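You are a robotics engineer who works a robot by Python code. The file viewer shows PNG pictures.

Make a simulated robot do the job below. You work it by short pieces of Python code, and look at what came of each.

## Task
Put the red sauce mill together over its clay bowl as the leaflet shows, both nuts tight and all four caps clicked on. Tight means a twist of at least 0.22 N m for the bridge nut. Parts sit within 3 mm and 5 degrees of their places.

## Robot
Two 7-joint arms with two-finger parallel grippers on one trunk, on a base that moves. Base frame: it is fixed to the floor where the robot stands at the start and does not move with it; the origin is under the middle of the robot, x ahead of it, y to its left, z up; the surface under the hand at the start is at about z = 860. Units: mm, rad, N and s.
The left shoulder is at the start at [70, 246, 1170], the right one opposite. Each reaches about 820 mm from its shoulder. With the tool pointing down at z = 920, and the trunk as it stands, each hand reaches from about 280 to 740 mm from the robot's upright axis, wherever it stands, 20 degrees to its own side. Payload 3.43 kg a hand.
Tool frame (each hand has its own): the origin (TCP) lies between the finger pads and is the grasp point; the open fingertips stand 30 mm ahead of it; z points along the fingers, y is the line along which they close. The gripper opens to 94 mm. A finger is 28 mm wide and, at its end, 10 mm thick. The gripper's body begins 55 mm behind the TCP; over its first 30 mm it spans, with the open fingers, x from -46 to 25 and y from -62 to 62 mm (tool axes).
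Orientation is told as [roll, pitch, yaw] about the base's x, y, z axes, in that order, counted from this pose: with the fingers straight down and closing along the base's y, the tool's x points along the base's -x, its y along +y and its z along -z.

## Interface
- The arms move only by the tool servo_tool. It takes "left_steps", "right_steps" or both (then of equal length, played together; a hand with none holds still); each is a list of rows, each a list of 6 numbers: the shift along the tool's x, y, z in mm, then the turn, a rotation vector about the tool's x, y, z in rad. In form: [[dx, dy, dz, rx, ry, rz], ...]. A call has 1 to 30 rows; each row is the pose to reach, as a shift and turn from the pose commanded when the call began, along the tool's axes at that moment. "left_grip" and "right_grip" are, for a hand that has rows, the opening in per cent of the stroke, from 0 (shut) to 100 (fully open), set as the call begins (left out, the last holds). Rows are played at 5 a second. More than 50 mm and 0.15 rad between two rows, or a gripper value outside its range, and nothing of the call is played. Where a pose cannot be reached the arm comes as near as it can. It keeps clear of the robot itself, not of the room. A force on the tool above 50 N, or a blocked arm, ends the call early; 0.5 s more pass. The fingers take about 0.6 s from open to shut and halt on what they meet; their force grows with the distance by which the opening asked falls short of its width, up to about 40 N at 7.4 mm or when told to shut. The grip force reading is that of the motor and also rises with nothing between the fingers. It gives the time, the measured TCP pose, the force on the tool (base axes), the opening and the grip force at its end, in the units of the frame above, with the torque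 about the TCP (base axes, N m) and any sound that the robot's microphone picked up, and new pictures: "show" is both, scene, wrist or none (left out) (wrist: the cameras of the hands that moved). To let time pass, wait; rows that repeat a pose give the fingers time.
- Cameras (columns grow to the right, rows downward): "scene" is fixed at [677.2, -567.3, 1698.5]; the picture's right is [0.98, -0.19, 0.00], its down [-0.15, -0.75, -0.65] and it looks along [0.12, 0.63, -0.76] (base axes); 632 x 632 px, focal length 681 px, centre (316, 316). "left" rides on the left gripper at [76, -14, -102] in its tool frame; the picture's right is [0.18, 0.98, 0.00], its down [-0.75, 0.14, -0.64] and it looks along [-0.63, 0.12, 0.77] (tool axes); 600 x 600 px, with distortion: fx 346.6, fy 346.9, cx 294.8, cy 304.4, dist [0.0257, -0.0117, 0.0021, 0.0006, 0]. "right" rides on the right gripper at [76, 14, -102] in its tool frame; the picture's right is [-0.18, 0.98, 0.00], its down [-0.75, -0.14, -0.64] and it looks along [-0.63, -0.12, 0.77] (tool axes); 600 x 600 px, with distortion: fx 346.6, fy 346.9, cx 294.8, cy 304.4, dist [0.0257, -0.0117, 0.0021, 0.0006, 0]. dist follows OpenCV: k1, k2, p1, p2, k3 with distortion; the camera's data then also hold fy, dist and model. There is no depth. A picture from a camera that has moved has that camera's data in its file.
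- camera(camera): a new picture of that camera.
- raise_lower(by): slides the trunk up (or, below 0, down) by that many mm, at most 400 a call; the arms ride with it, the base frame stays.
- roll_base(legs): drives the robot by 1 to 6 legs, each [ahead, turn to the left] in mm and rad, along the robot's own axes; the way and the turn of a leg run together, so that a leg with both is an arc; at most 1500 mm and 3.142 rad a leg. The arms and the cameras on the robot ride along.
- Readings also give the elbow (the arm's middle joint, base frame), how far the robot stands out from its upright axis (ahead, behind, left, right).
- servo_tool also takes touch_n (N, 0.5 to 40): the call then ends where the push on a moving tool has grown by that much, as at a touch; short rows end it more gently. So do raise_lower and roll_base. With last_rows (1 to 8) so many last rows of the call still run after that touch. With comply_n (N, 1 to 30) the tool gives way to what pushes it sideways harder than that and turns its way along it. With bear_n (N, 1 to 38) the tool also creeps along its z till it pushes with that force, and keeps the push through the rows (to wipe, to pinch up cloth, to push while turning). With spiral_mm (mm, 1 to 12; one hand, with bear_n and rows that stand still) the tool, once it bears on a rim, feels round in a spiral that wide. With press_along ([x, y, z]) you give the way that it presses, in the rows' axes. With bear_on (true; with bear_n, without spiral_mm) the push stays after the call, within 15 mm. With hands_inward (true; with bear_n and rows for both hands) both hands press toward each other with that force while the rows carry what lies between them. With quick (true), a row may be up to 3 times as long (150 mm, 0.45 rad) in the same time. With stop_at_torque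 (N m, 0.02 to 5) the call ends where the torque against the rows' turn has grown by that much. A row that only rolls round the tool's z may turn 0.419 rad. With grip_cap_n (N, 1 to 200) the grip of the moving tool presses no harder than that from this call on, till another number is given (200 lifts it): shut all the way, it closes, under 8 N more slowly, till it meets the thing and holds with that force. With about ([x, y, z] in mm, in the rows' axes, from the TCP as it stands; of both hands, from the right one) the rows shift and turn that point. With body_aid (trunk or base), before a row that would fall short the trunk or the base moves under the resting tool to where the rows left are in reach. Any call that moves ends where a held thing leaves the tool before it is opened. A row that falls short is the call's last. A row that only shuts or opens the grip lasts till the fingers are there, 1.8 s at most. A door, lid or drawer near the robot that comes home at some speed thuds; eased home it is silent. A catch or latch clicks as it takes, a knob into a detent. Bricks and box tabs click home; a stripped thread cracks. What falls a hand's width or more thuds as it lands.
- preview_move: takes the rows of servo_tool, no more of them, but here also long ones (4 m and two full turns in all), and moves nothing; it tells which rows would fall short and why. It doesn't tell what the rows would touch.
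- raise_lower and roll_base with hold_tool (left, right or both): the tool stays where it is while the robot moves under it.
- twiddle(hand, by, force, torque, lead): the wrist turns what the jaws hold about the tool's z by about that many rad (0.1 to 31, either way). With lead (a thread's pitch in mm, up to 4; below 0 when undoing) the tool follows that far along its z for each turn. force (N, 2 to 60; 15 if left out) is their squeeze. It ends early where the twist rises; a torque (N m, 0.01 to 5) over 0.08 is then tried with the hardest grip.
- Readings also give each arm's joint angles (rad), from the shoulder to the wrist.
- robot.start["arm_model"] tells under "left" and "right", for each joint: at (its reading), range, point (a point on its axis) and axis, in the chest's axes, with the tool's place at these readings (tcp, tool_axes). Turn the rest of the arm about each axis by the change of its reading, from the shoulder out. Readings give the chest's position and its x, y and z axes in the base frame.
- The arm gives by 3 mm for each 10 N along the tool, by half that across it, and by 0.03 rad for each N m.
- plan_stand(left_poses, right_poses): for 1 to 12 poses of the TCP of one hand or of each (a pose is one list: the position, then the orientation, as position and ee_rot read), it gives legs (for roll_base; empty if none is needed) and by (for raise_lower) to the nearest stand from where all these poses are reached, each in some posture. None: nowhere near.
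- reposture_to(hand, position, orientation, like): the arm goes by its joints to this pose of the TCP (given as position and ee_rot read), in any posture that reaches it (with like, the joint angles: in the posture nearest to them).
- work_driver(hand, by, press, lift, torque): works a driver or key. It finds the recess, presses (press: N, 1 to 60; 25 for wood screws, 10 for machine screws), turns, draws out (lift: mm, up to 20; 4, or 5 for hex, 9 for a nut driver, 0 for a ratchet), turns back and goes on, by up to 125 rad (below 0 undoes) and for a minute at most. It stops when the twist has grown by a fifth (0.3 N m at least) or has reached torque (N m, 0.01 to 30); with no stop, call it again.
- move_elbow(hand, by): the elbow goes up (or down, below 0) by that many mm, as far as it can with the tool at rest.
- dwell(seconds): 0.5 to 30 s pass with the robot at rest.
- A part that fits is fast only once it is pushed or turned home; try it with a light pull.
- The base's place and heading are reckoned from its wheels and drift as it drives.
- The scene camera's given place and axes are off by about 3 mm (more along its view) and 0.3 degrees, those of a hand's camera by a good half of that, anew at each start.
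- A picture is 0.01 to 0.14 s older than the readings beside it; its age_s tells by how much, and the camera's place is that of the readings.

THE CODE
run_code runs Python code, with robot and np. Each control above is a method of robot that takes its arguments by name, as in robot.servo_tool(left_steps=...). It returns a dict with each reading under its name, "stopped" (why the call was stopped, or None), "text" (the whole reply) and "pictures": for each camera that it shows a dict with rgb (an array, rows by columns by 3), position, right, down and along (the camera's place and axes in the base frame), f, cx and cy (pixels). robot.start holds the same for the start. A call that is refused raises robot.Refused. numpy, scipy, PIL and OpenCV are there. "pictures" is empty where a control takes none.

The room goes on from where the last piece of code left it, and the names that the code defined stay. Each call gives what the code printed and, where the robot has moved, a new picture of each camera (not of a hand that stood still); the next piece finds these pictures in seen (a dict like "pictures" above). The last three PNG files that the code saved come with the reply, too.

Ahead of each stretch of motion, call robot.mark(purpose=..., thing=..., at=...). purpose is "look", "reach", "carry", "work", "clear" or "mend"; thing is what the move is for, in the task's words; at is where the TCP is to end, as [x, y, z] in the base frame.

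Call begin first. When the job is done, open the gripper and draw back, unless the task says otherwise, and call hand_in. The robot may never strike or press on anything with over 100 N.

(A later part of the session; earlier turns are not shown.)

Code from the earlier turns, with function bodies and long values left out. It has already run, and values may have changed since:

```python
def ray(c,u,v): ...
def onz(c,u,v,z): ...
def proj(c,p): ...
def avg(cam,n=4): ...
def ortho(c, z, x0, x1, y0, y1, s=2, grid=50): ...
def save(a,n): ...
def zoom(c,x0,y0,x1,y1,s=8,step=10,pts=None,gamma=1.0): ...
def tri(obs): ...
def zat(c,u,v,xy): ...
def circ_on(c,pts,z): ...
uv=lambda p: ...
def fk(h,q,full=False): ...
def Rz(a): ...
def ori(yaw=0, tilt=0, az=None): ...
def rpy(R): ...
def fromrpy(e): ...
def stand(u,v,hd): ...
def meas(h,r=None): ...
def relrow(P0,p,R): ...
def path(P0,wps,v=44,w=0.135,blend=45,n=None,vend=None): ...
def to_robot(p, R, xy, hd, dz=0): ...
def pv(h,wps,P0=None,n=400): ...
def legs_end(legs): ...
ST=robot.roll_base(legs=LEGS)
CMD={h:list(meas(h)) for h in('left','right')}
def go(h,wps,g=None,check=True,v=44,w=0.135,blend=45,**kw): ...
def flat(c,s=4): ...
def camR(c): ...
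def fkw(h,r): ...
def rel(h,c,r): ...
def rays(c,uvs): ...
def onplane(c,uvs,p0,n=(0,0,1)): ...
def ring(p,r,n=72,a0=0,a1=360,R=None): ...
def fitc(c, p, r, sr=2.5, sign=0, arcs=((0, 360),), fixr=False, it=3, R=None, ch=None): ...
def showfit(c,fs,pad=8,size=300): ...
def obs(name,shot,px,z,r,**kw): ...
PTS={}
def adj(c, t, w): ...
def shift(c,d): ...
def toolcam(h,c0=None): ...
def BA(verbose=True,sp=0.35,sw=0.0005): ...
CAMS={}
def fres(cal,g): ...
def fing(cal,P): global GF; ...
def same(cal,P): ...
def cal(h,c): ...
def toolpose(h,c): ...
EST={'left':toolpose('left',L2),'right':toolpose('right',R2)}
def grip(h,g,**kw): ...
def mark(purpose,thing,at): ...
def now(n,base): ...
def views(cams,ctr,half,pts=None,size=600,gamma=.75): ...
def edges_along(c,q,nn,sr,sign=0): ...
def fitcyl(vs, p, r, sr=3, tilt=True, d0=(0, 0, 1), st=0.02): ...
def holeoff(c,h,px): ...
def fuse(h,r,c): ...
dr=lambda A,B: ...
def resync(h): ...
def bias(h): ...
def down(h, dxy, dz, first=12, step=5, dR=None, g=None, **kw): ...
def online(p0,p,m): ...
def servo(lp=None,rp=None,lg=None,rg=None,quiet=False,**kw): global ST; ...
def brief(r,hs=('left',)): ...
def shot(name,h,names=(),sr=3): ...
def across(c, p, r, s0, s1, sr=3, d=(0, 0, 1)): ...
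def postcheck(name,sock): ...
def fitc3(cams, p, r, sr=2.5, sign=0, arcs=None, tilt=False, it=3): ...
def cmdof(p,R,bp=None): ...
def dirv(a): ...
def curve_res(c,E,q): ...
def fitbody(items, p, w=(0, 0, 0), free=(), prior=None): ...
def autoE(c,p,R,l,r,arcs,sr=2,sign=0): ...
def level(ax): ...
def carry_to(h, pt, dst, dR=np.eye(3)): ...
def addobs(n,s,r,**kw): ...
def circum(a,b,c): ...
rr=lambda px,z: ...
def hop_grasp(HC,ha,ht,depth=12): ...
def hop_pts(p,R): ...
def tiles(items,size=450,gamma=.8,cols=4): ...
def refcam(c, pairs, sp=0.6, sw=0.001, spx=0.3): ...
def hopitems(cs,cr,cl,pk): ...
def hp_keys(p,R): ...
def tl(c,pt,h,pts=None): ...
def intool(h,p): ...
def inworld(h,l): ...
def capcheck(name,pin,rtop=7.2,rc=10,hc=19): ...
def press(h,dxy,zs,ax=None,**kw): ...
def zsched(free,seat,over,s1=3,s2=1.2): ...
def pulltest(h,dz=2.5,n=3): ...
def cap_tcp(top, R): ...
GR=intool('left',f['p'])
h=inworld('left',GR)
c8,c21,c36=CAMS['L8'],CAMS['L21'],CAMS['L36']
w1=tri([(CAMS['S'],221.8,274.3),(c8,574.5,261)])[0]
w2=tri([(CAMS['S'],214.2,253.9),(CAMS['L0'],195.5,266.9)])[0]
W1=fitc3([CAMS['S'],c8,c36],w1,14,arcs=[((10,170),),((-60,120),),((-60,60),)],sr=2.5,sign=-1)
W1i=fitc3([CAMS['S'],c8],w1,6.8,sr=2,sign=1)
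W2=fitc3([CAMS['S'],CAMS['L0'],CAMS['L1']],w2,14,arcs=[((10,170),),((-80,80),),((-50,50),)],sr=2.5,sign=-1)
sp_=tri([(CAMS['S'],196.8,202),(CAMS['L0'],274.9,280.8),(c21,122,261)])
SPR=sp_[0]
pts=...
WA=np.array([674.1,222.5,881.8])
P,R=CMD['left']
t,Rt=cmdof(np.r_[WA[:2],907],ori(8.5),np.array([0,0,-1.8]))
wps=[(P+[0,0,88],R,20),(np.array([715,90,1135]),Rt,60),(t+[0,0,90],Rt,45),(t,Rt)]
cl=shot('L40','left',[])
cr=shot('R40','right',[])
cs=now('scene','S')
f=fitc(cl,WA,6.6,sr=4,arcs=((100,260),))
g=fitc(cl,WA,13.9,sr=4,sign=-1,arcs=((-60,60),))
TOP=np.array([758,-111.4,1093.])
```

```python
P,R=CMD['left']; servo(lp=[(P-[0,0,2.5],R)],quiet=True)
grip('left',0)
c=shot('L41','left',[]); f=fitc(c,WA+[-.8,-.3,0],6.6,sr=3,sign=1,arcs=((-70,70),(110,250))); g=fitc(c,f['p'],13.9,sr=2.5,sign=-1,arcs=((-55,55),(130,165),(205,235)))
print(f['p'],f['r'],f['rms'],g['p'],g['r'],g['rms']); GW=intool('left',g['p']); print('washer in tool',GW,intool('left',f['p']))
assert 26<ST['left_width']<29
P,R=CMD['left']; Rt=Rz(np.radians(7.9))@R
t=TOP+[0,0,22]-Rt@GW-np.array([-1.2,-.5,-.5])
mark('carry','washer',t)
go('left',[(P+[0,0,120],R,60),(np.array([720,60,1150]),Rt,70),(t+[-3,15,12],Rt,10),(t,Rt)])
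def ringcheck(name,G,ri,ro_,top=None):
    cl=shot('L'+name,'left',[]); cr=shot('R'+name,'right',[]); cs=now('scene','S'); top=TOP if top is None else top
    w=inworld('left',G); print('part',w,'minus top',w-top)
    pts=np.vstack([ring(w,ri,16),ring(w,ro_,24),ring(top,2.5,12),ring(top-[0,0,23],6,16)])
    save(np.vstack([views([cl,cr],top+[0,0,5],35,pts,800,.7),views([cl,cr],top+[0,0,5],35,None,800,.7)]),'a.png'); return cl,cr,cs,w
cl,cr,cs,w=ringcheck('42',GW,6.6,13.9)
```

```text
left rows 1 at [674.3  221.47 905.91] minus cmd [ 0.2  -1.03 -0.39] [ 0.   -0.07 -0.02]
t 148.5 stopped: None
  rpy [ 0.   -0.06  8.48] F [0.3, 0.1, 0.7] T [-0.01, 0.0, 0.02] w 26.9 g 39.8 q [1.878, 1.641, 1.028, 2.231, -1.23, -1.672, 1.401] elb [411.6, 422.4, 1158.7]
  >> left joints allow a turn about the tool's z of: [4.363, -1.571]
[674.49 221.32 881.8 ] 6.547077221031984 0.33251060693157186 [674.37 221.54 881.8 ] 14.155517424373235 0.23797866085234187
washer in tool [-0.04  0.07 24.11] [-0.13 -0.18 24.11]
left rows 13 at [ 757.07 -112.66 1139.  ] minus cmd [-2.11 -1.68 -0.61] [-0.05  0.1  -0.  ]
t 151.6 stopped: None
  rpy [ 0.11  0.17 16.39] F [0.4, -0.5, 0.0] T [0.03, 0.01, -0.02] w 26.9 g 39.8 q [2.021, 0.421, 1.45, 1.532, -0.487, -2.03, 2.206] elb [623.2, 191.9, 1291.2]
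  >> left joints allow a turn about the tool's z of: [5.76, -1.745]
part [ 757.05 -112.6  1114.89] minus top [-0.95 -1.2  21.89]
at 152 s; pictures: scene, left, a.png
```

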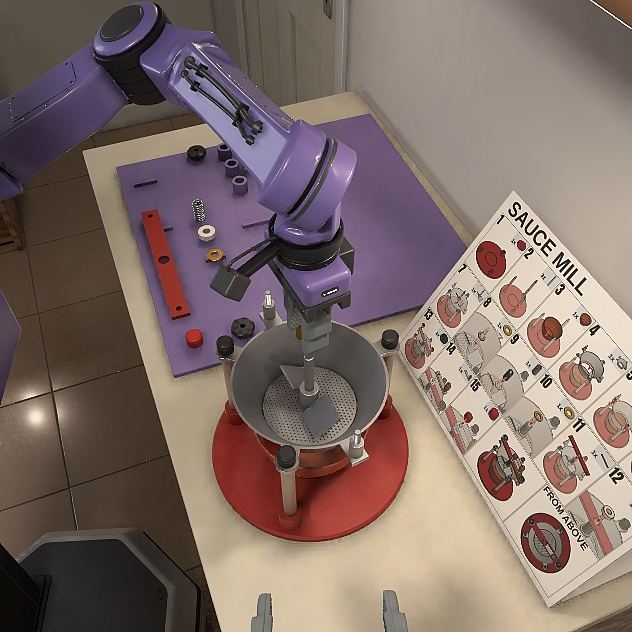

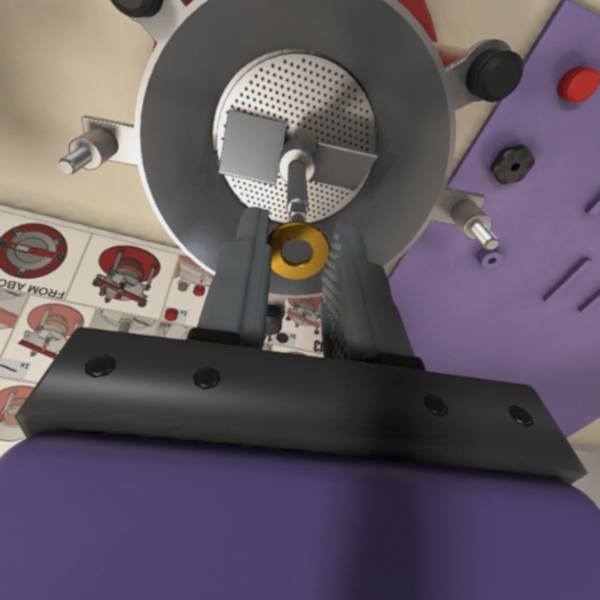

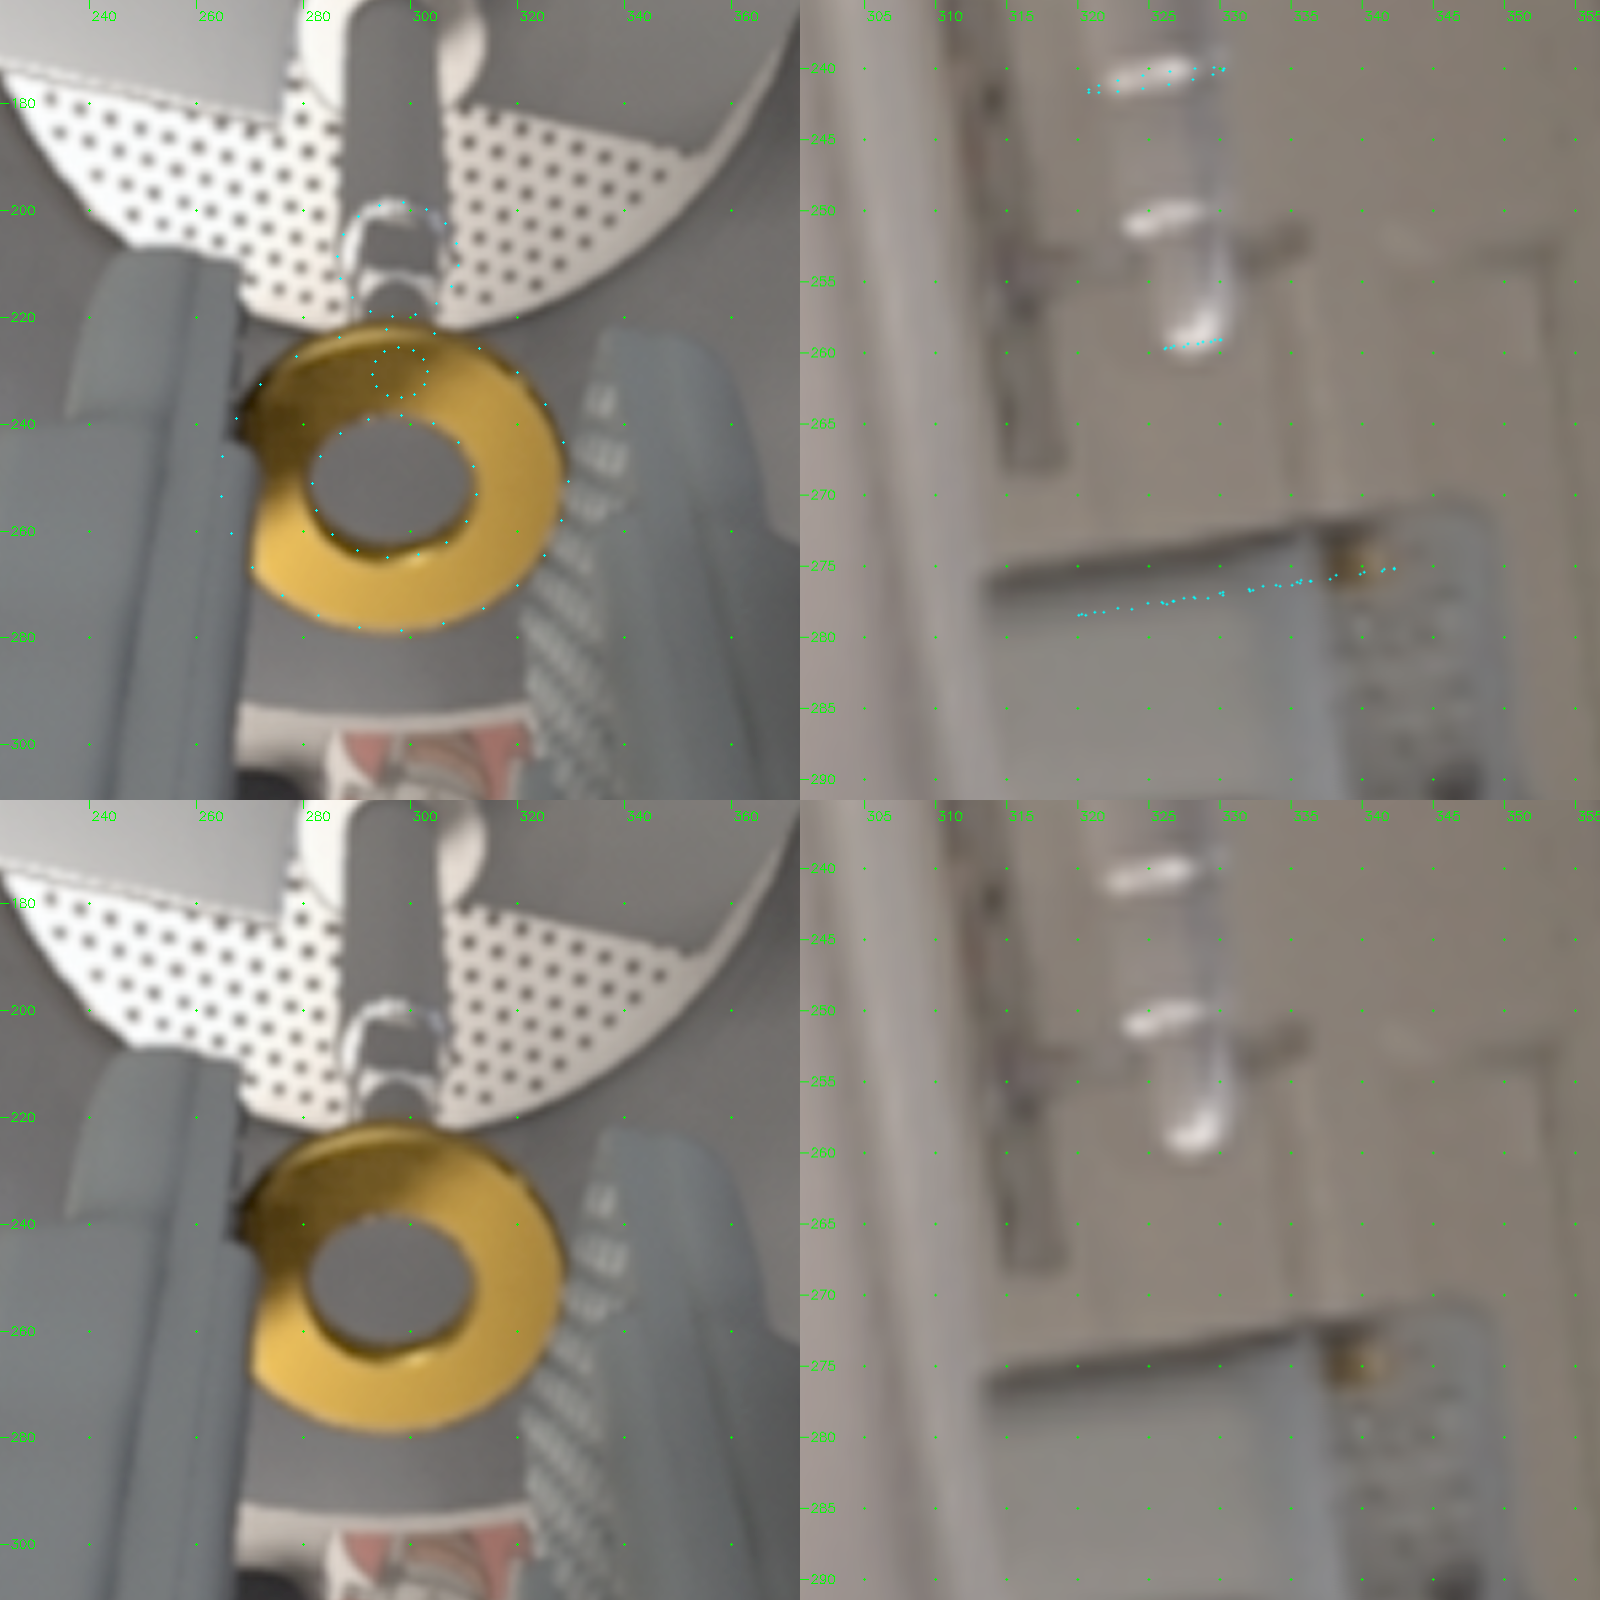

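```python
mark('carry','washer',[757.8,-111.8,1045])
press('left',[.7,.8],[8,16,24,32,38,42,46,51,58,66,74,82,89,94],touch_n=4)
cl=shot('L43','left',[]); w=inworld('left',GW); print(w)
save(zoom(cl,200,150,400,370,4,10,None,.7),'a.png')
```

```text
left rows 14 at [ 758.89 -110.74 1045.32] minus cmd [-0.99 -0.56 -0.29] [-0.12  0.04  0.01]
t 155.9 stopped: None
  rpy [ 0.    0.06 16.39] F [-0.6, -1.2, -0.7] T [0.05, 0.03, 0.02] w 26.9 g 39.8 q [1.852, 0.461, 1.41, 1.637, -0.74, -1.841, 2.157] elb [638.7, 199.0, 1245.1]
  >> left joints allow a turn about the tool's z of: [5.76, -1.92]
[ 758.89 -110.71 1021.21]
at 156 s; pictures: scene, left, a.png
```

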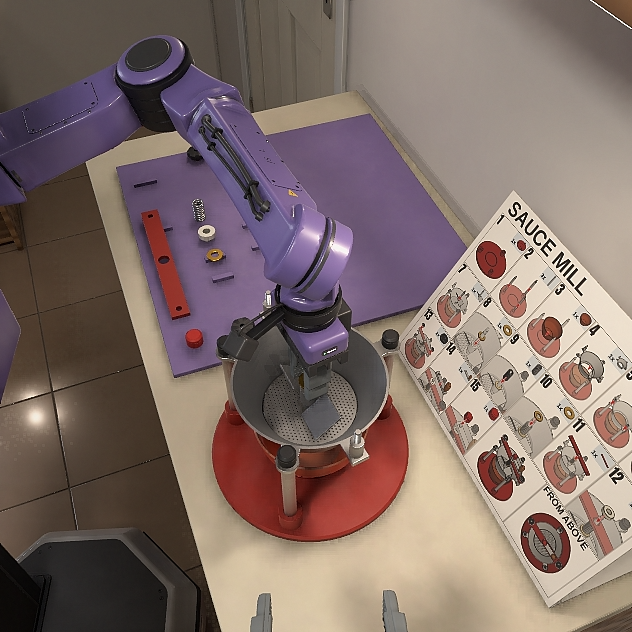

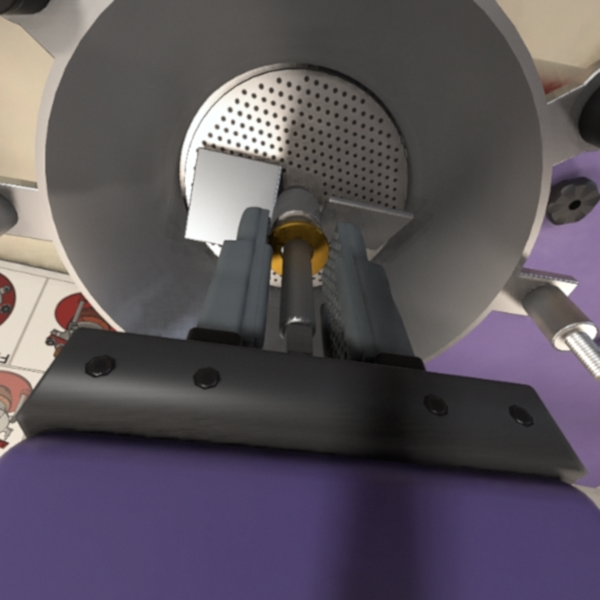

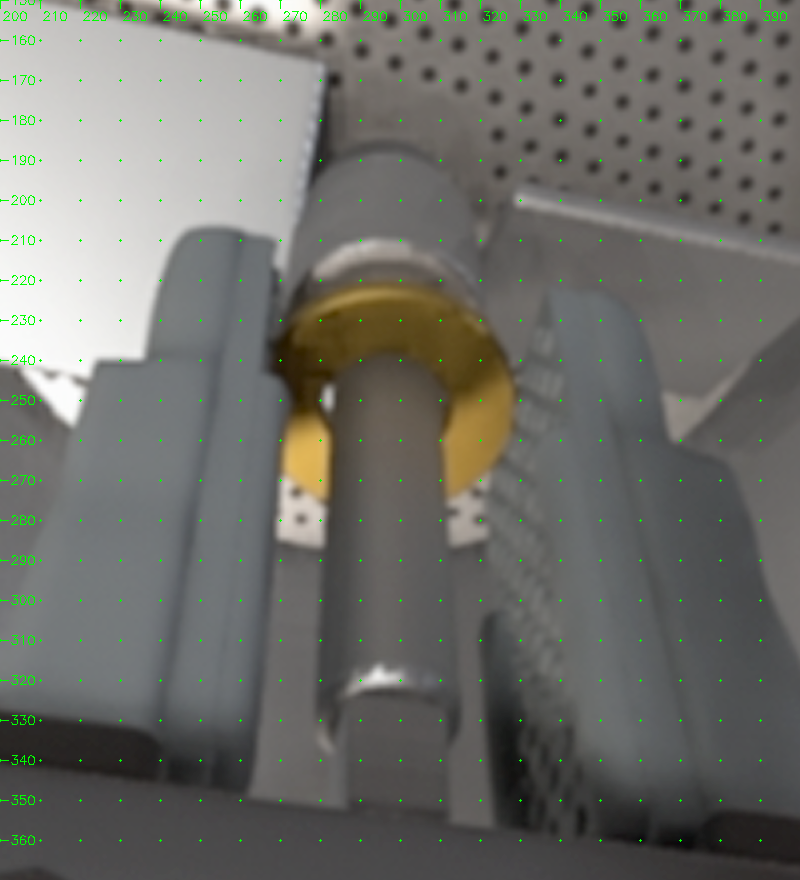

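```python
c21=CAMS['L21']
sp_=tri([(CAMS['S'],196.8,202),(CAMS['L0'],274.9,280.8),(c21,122,261)]); print(sp_); SPR=sp_[0]
f=fitc3([c21,CAMS['L0']],SPR,9.3,arcs=[((-90,60),),((-90,90),)],sr=2.5,sign=-1); print(f['p'],f['r'],f['rms'])
save(views([c21,CAMS['L0'],CAMS['S']],SPR-[0,0,20],35,np.vstack([ring(SPR,9.5,24),ring(np.r_[SPR[:2],869.5],9.5,24)]),600),'b.png')
P,R=CMD['left']
mark('clear','washer',P+[0,0,95]); grip('left',35,quiet=True)
cl=shot('L44','left',[]); save(zoom(cl,200,150,400,370,4,10,proj(cl,ring([758,-111.4,1010.5],13.9,24)),.7),'a.png')
```

```text
(array([649.27, 380.79, 908.79]), [array([-0.1,  0.1]), array([ 0.1, -0.3]), array([-0.3,  1.8])])
[650.91 379.87 906.02] 9.303099553297328 0.41569283617241826
at 156 s; pictures: scene, left, b.png, a.png
```

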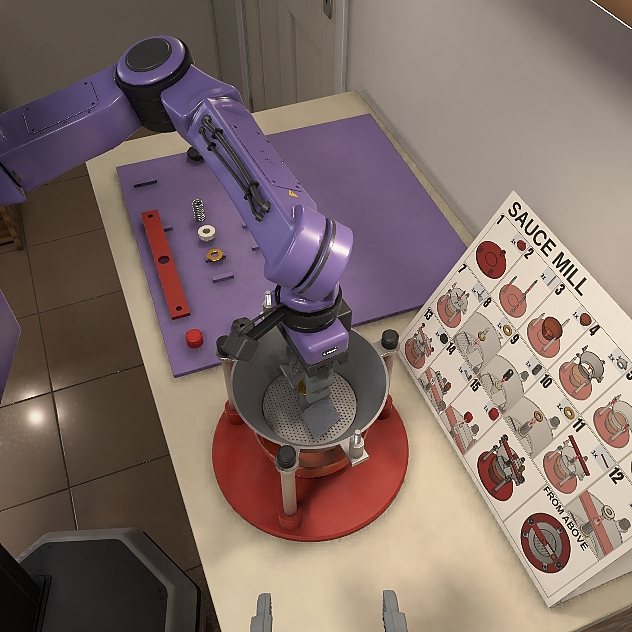

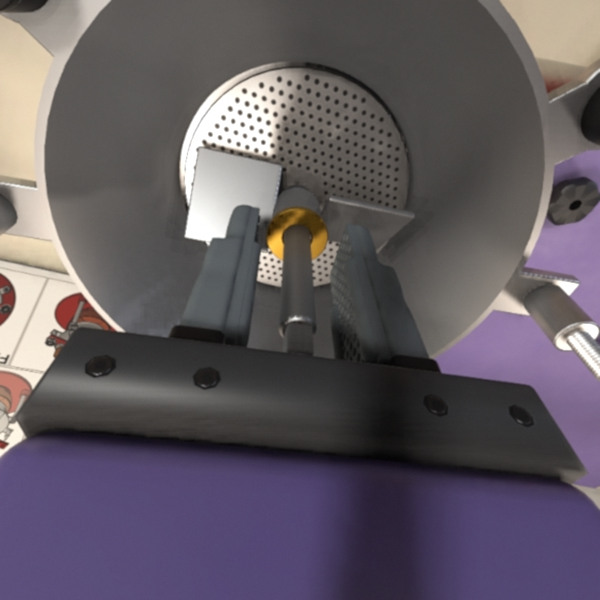

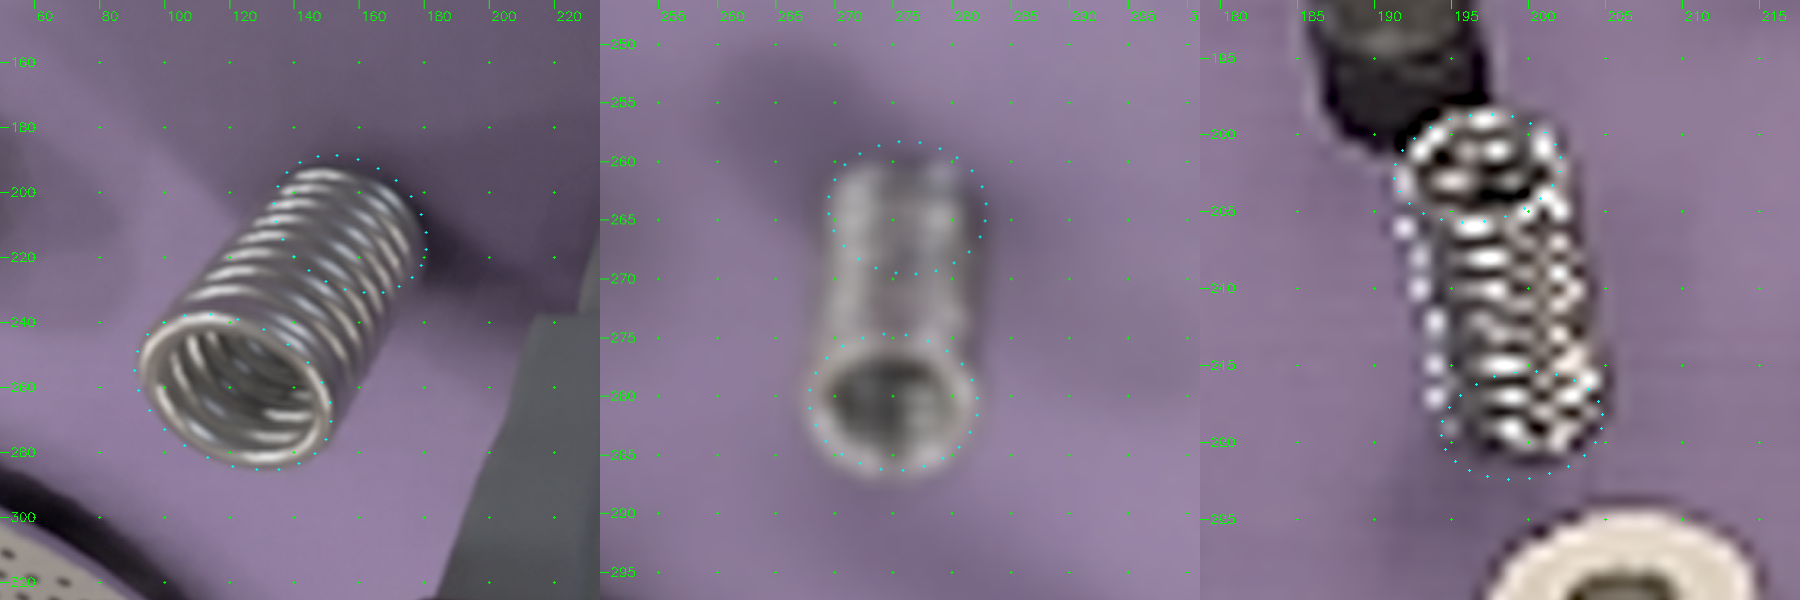

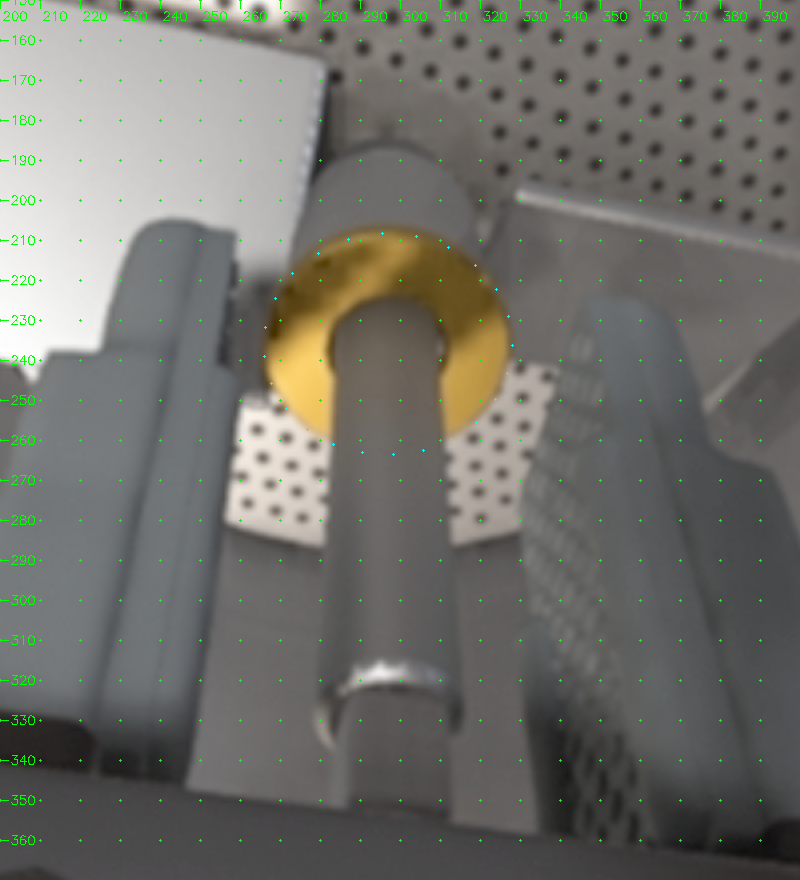

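```python
SPR=np.array([649.6,380.7,909.]); P,R=CMD['left']
t,Rt=cmdof(np.r_[SPR[:2],916],ori(8.5),np.array([.2,0,-1.5]))
mark('reach','spring',t)
go('left',[(P+[0,0,108],R,20),(np.array([705,130,1130]),Rt,70),(t+[0,0,100],Rt,45),(t,Rt)])
c=shot('L45','left',[]); print(intool('left',SPR),across(c,SPR,9.3,-32,-3))
assert abs(intool('left',SPR)[1])<2.5
grip('left',0)
c2=shot('L46','left',[])
save(np.hstack([views([k],SPR-[0,0,15],35,np.vstack([ring(SPR,9.4,24),ring(np.r_[SPR[:2],870],9.4,24)]),700) for k in(c,c2)]),'a.png')
```

```text
left rows 18 at [649.69 381.01 917.26] minus cmd [ 0.29  0.31 -0.24] [-0.08  0.01  0.03]
t 160.5 stopped: None
  rpy [-0.06  0.    8.54] F [0.6, 0.5, 0.0] T [0.03, -0.04, 0.0] w 34.7 g 0.0 q [2.161, 2.058, 0.97, 2.032, -1.175, -1.997, 0.995] elb [314.1, 412.8, 1094.4]
  >> left joints allow a turn about the tool's z of: [4.363, -2.094]
[ 0.13 -0.29  8.26] (array([-0.34,  0.94,  0.  ]), np.float64(0.5318636874470952), np.float64(9.553948997530593))
left rows 1 at [649.72 380.86 917.23] minus cmd [ 0.32  0.16 -0.27] [-0.07 -0.06  0.03]
t 161.1 stopped: None
  rpy [-0.06 -0.11  8.54] F [-0.2, -1.2, 0.3] T [0.0, 0.01, 0.0] w 19.6 g 39.9 q [2.162, 2.059, 0.97, 2.032, -1.175, -1.997, 0.995] elb [315.7, 414.7, 1096.8]
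  >> left joints allow a turn about the tool's z of: [4.363, -2.094]
at 161 s; pictures: scene, left, a.png
```

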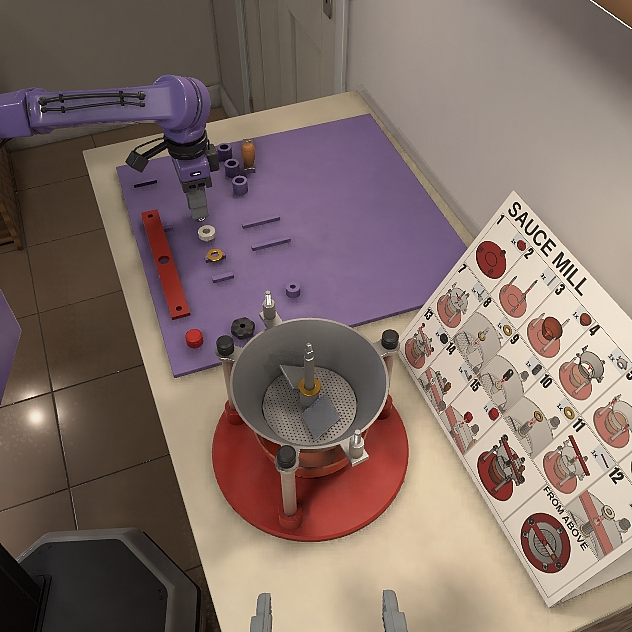

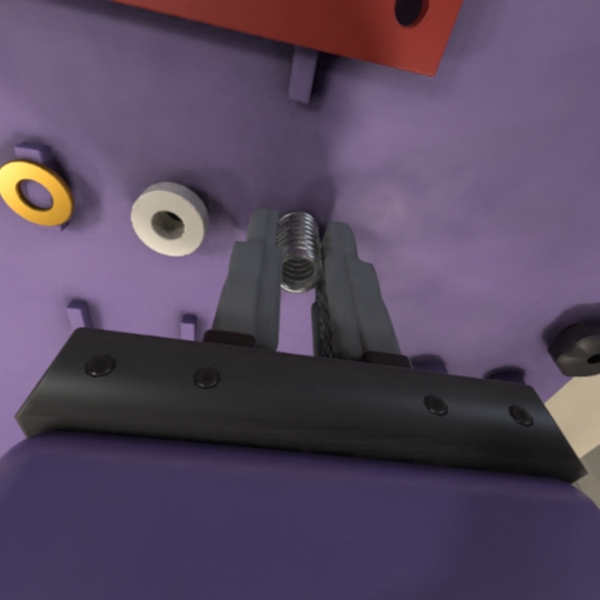

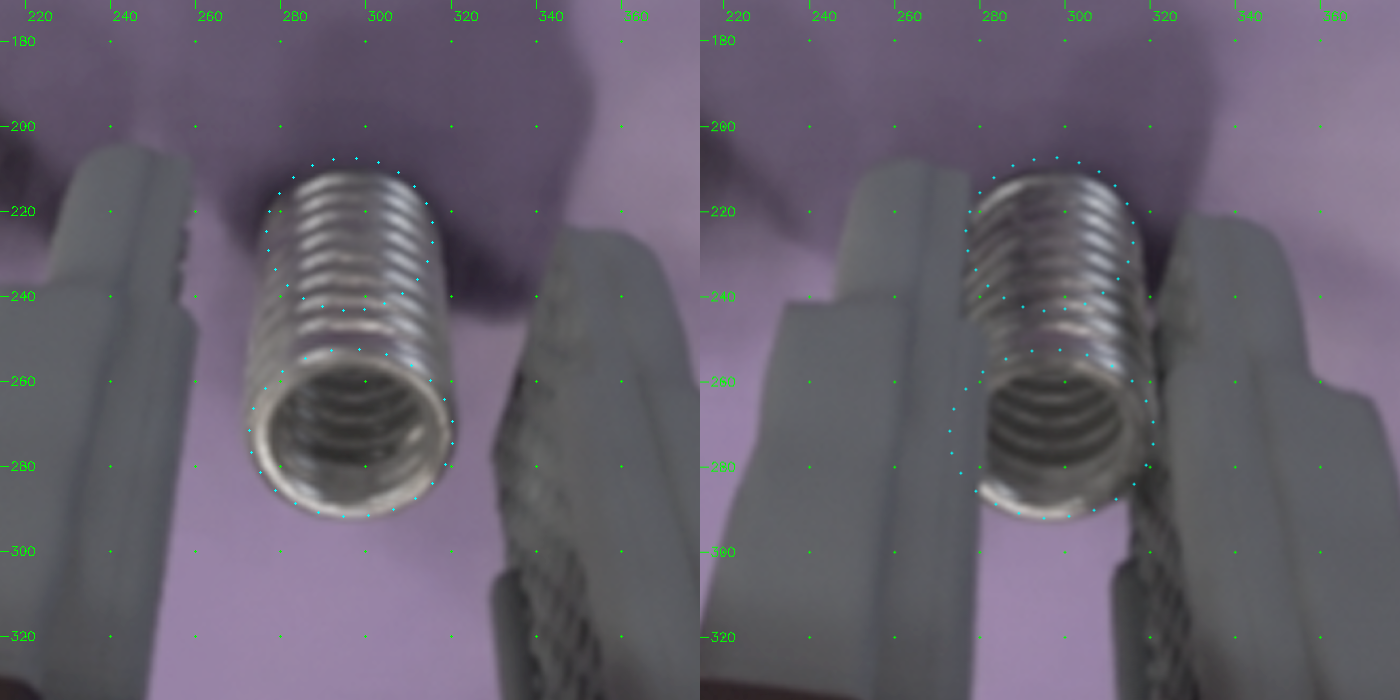

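```python
FITS=[]
PTS['wash2']=np.array([666.2,272,881.8])
addobs('wash2','L46',13.9,sign=-1,sr=4,arcs=((-60,120),)); addobs('bush','L46',6.1,sign=1,sr=4)
GS=intool('left',np.r_[SPR[:2]+[.3,0],871]); GS[1]=0; print(GS)
P,R=CMD['left']; Rt=Rz(np.radians(7.9))@R
t=TOP+[0,0,16]-Rt@GS-np.array([-1.7,-1.2,-.5])
mark('carry','spring',t)
go('left',[(P+[0,0,110],R,60),(np.array([715,70,1162]),Rt,70),(t+[-3,15,12],Rt,10),(t,Rt)])
cl,cr,cs,w=ringcheck('47',GS,7.5,9.6)
```

```text
wash2 L46 [0.33 0.07 0.  ] r 13.72 rms 0.14
bush L46 [-0.06  0.25  0.  ] r 6.62 rms 0.18
[-0.12  0.   46.23]
left rows 16 at [ 758.01 -110.83 1156.3 ] minus cmd [-1.58 -0.6   0.57] [-0.16 -0.31 -0.34]
t 164.9 stopped: None
  rpy [-0.23 -0.23 16.16] F [0.4, -0.2, 0.3] T [0.01, -0.01, 0.0] w 19.6 g 40.1 q [1.993, 0.419, 1.527, 1.508, -0.463, -2.128, 2.26] elb [625.5, 191.0, 1284.2]
  >> left joints allow a turn about the tool's z of: [5.76, -1.745]
part [ 758.37 -110.93 1110.07] minus top [ 0.37  0.47 17.07]
at 165 s; pictures: scene, left, a.png
```

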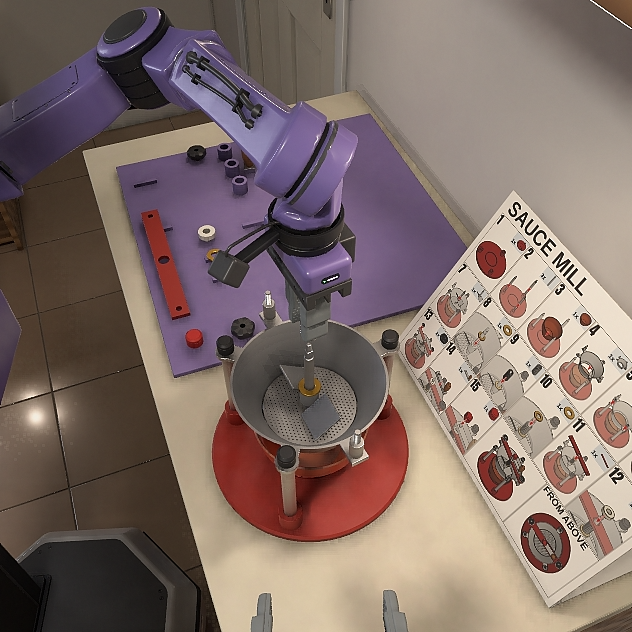

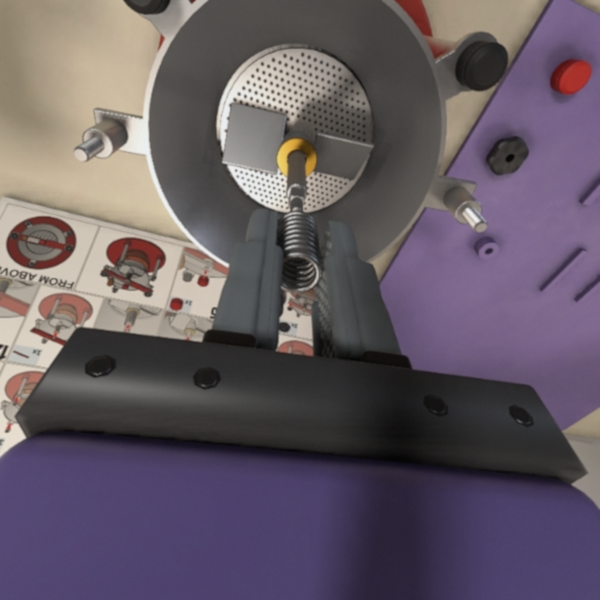

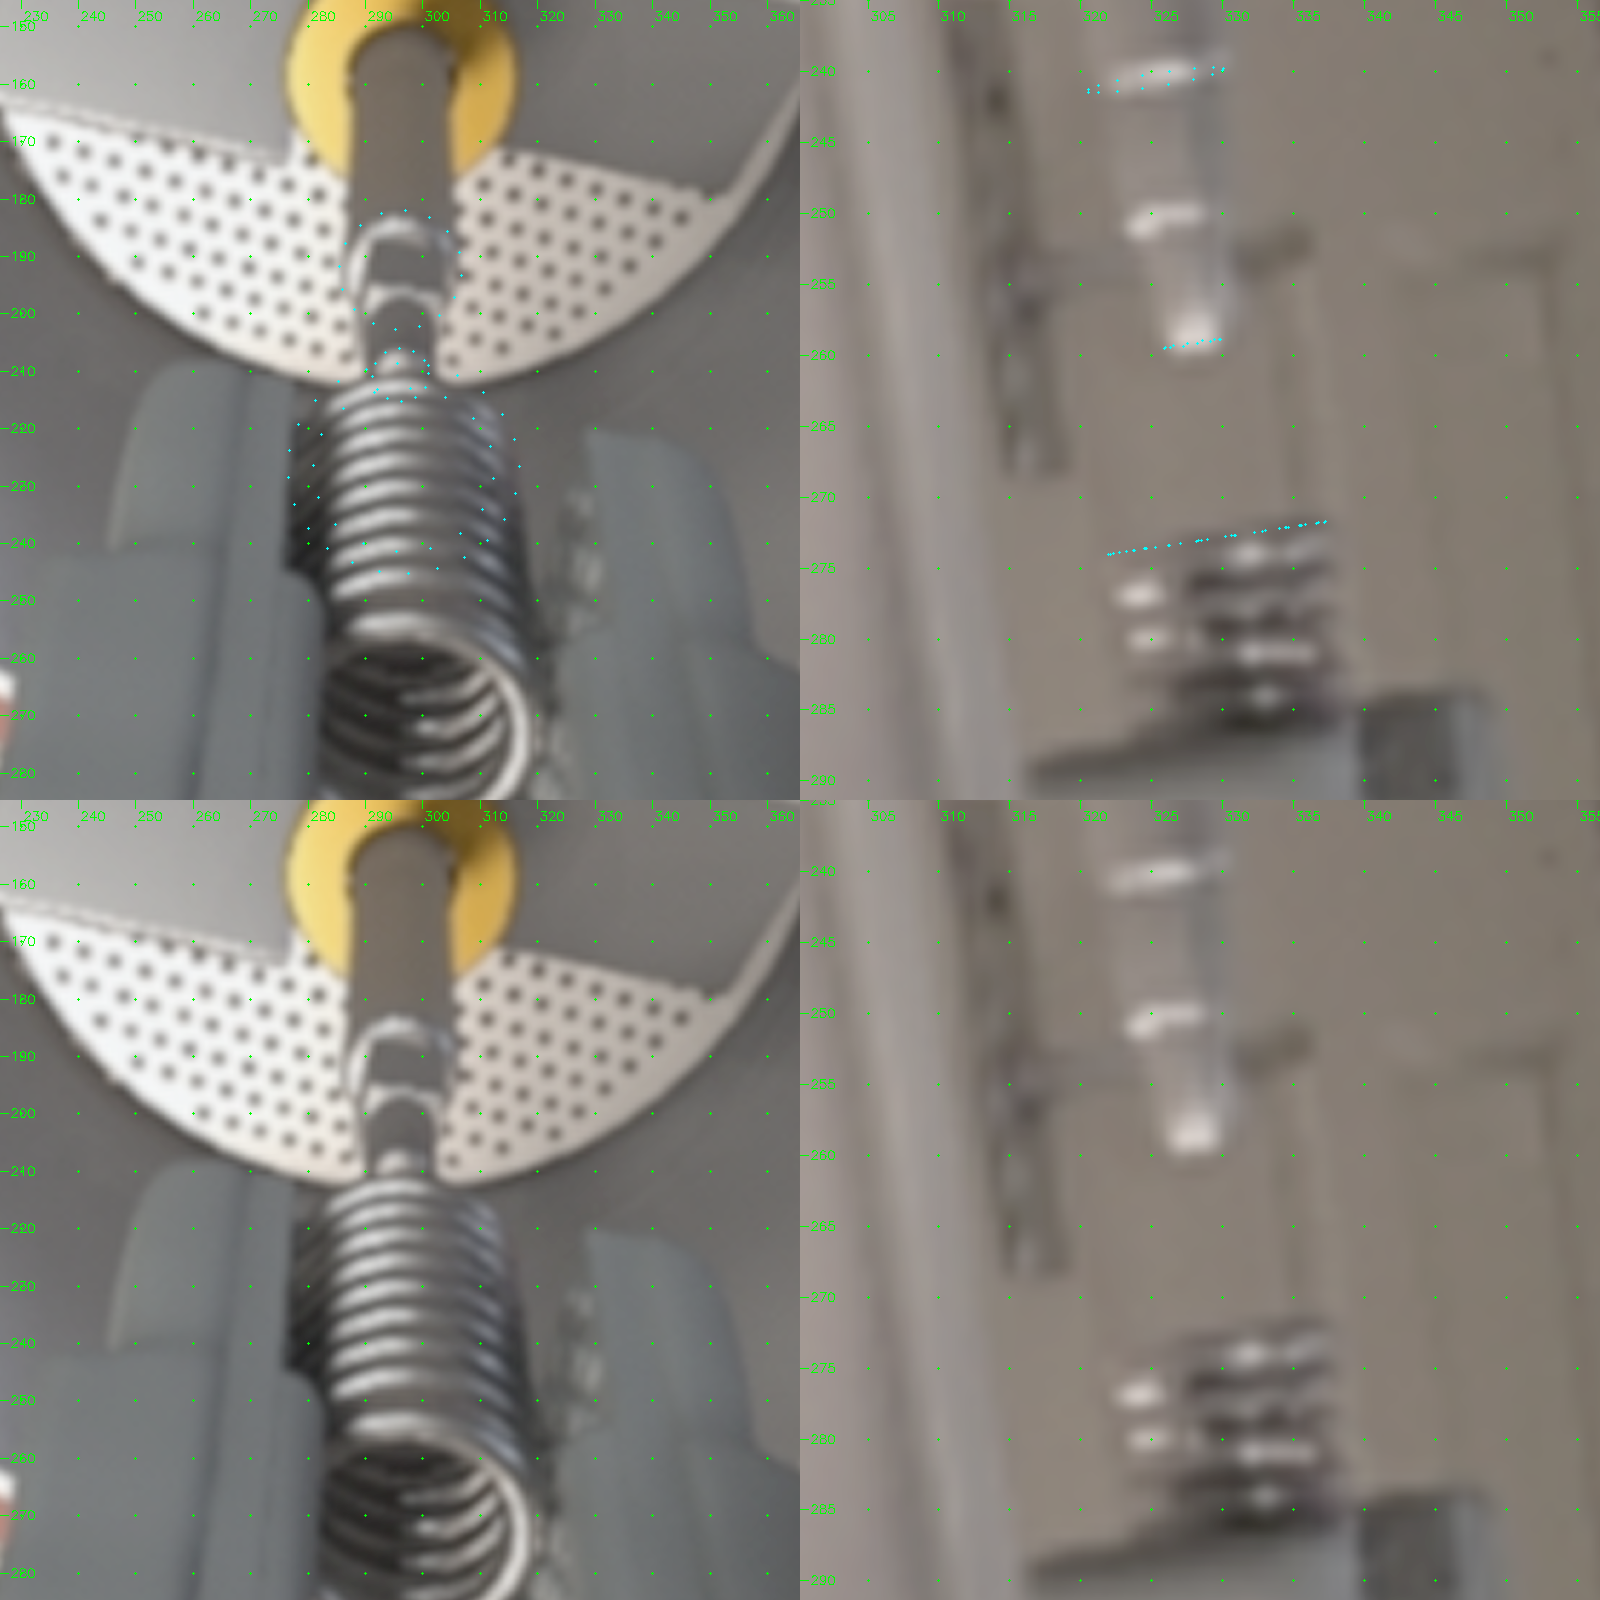

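```python
mark('carry','spring',[758,-111.4,1057])
press('left',[-.8,-.9],[8,16,24,32,38,44,52,60,70,80,88,94,97,100,102,104],touch_n=3.5)
cl=shot('L48','left',[]); w=inworld('left',GS); print(w)
save(zoom(cl,200,150,400,370,4,10,None,.7),'a.png')
```

```text
left rows 16 at [ 756.93 -111.58 1056.27] minus cmd [-1.86 -0.44  0.  ] [-0.12 -0.16 -0.36]
t 170.0 stopped: stopped in row 16 (left hand): the force on the tool changed by as much as was asked; the commanded pose now lies on the row's line, as far along as the tool got
  rpy [-0.17 -0.11 16.04] F [0.0, 0.1, 0.8] T [0.01, 0.0, 0.0] w 19.6 g 39.6 q [1.805, 0.464, 1.499, 1.634, -0.733, -1.936, 2.211] elb [637.4, 203.3, 1235.7]
  >> left joints allow a turn about the tool's z of: [5.76, -1.92]
[ 757.17 -111.64 1010.04]
at 170 s; pictures: scene, left, a.png
```

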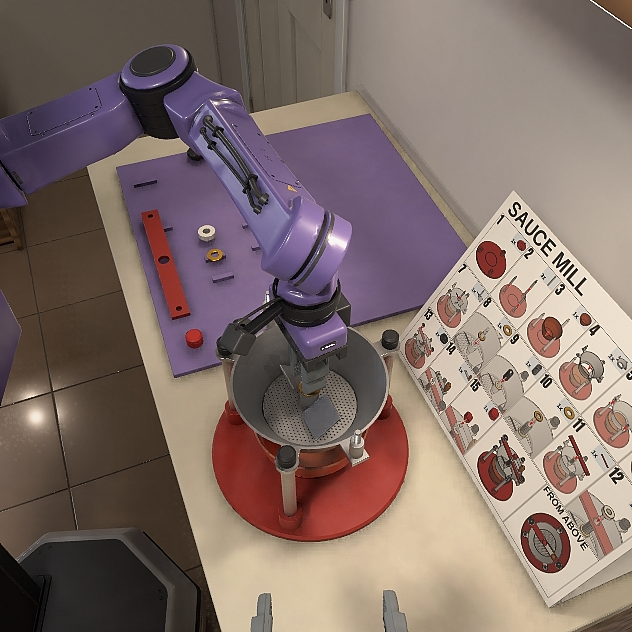

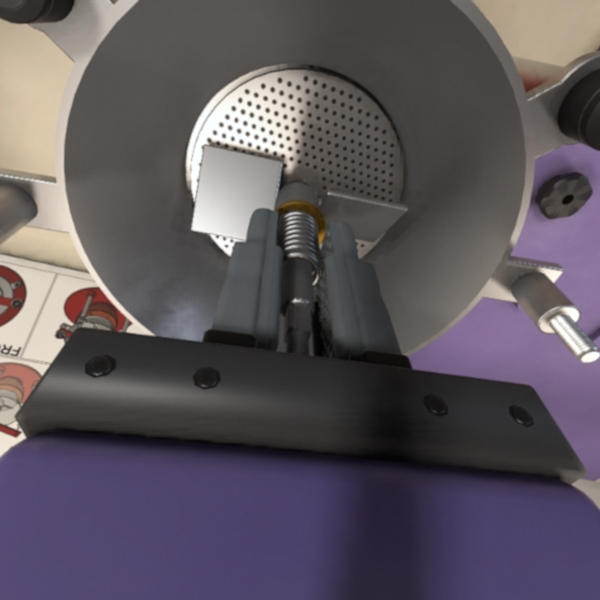

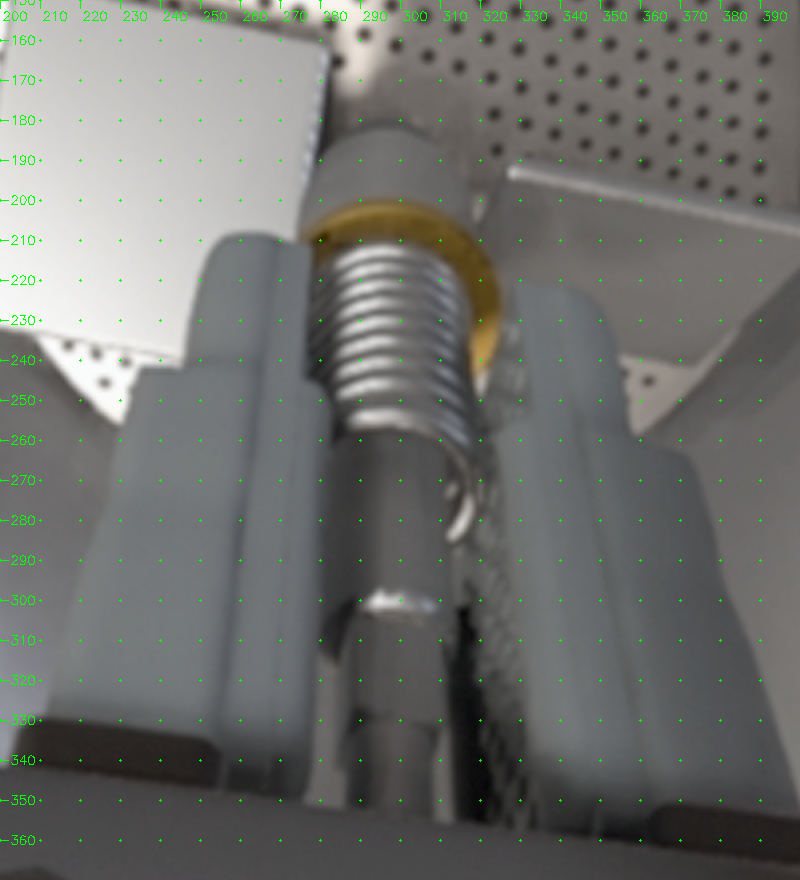

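```python
WB=np.array([666.5,272.1,881.8]); P,R=CMD['left']
mark('clear','spring',P+[0,0,85]); grip('left',40,quiet=True)
t,Rt=cmdof(np.r_[WB[:2],905.5],ori(8.5),np.array([.1,0,-.4]))
mark('reach','washer',t)
go('left',[(P+[0,0,97],R,20),(np.array([712,100,1130]),Rt,60),(t+[0,0,90],Rt,45),(t,Rt)])
c=shot('L49','left',['bush']); print(intool('left',WB))
assert abs(intool('left',WB)[1])<2.5 and 22<intool('left',WB)[2]<25.5
grip('left',0,quiet=True); assert 26<ST['left_width']<29
c=shot('L50','left',[]); f=fitc(c,WB,6.6,sr=3,sign=1,arcs=((-70,70),(110,250))); g=fitc(c,f['p'],13.9,sr=2.5,sign=-1,arcs=((-55,55),(130,165),(205,235)))
print(f['p'],f['r'],f['rms'],g['p'],g['r'],g['rms']); GW=(intool('left',g['p'])+intool('left',f['p']))/2; print('washer in tool',GW)
P,R=CMD['left']; Rt=Rz(np.radians(7.9))@R
t=TOP+[0,0,22]-Rt@GW-np.array([-1.8,-1.1,-.3])
mark('carry','washer',t)
go('left',[(P+[0,0,120],R,60),(np.array([720,60,1150]),Rt,70),(t+[-3,15,12],Rt,10),(t,Rt)])
cl,cr,cs,w=ringcheck('51',GW,6.6,13.9)
```

```text
left rows 16 at [665.71 271.65 906.34] minus cmd [-0.69 -0.45  0.44] [-0.1  -0.21 -0.16]
t 174.5 stopped: None
  rpy [-0.11 -0.23  8.31] F [0.1, 0.9, 0.7] T [-0.01, -0.01, 0.02] w 40.4 g 0.2 q [1.759, 1.775, 1.161, 2.196, -1.225, -1.688, 1.239] elb [373.3, 427.6, 1157.3]
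  >> left joints allow a turn about the tool's z of: [4.189, -1.745]
bush [656.87 325.41 888.53] d [-1.32 -0.7 ] r 6.60 rms 0.20 n 66 
[-0.76  0.38 24.55]
[665.42 271.38 881.8 ] 6.617159621037222 0.33397136678838674 [665.08 271.71 881.8 ] 13.968664115588878 0.3692778089490318
washer in tool [ 0.58 -0.18 24.04]
left rows 14 at [ 758.32 -111.2  1138.99] minus cmd [-1.99 -1.24 -0.35] [ 0.02 -0.13 -0.21]
t 178.4 stopped: None
  rpy [ 0.   -0.11 16.21] F [-0.2, 0.1, -0.2] T [0.0, -0.03, 0.02] w 26.8 g 40.2 q [1.927, 0.428, 1.566, 1.529, -0.513, -2.138, 2.285] elb [630.0, 193.5, 1266.7]
  >> left joints allow a turn about the tool's z of: [5.76, -1.745]
part [ 757.87 -111.53 1114.95] minus top [-0.13 -0.13 21.95]
at 178 s; pictures: scene, left, a.png
```

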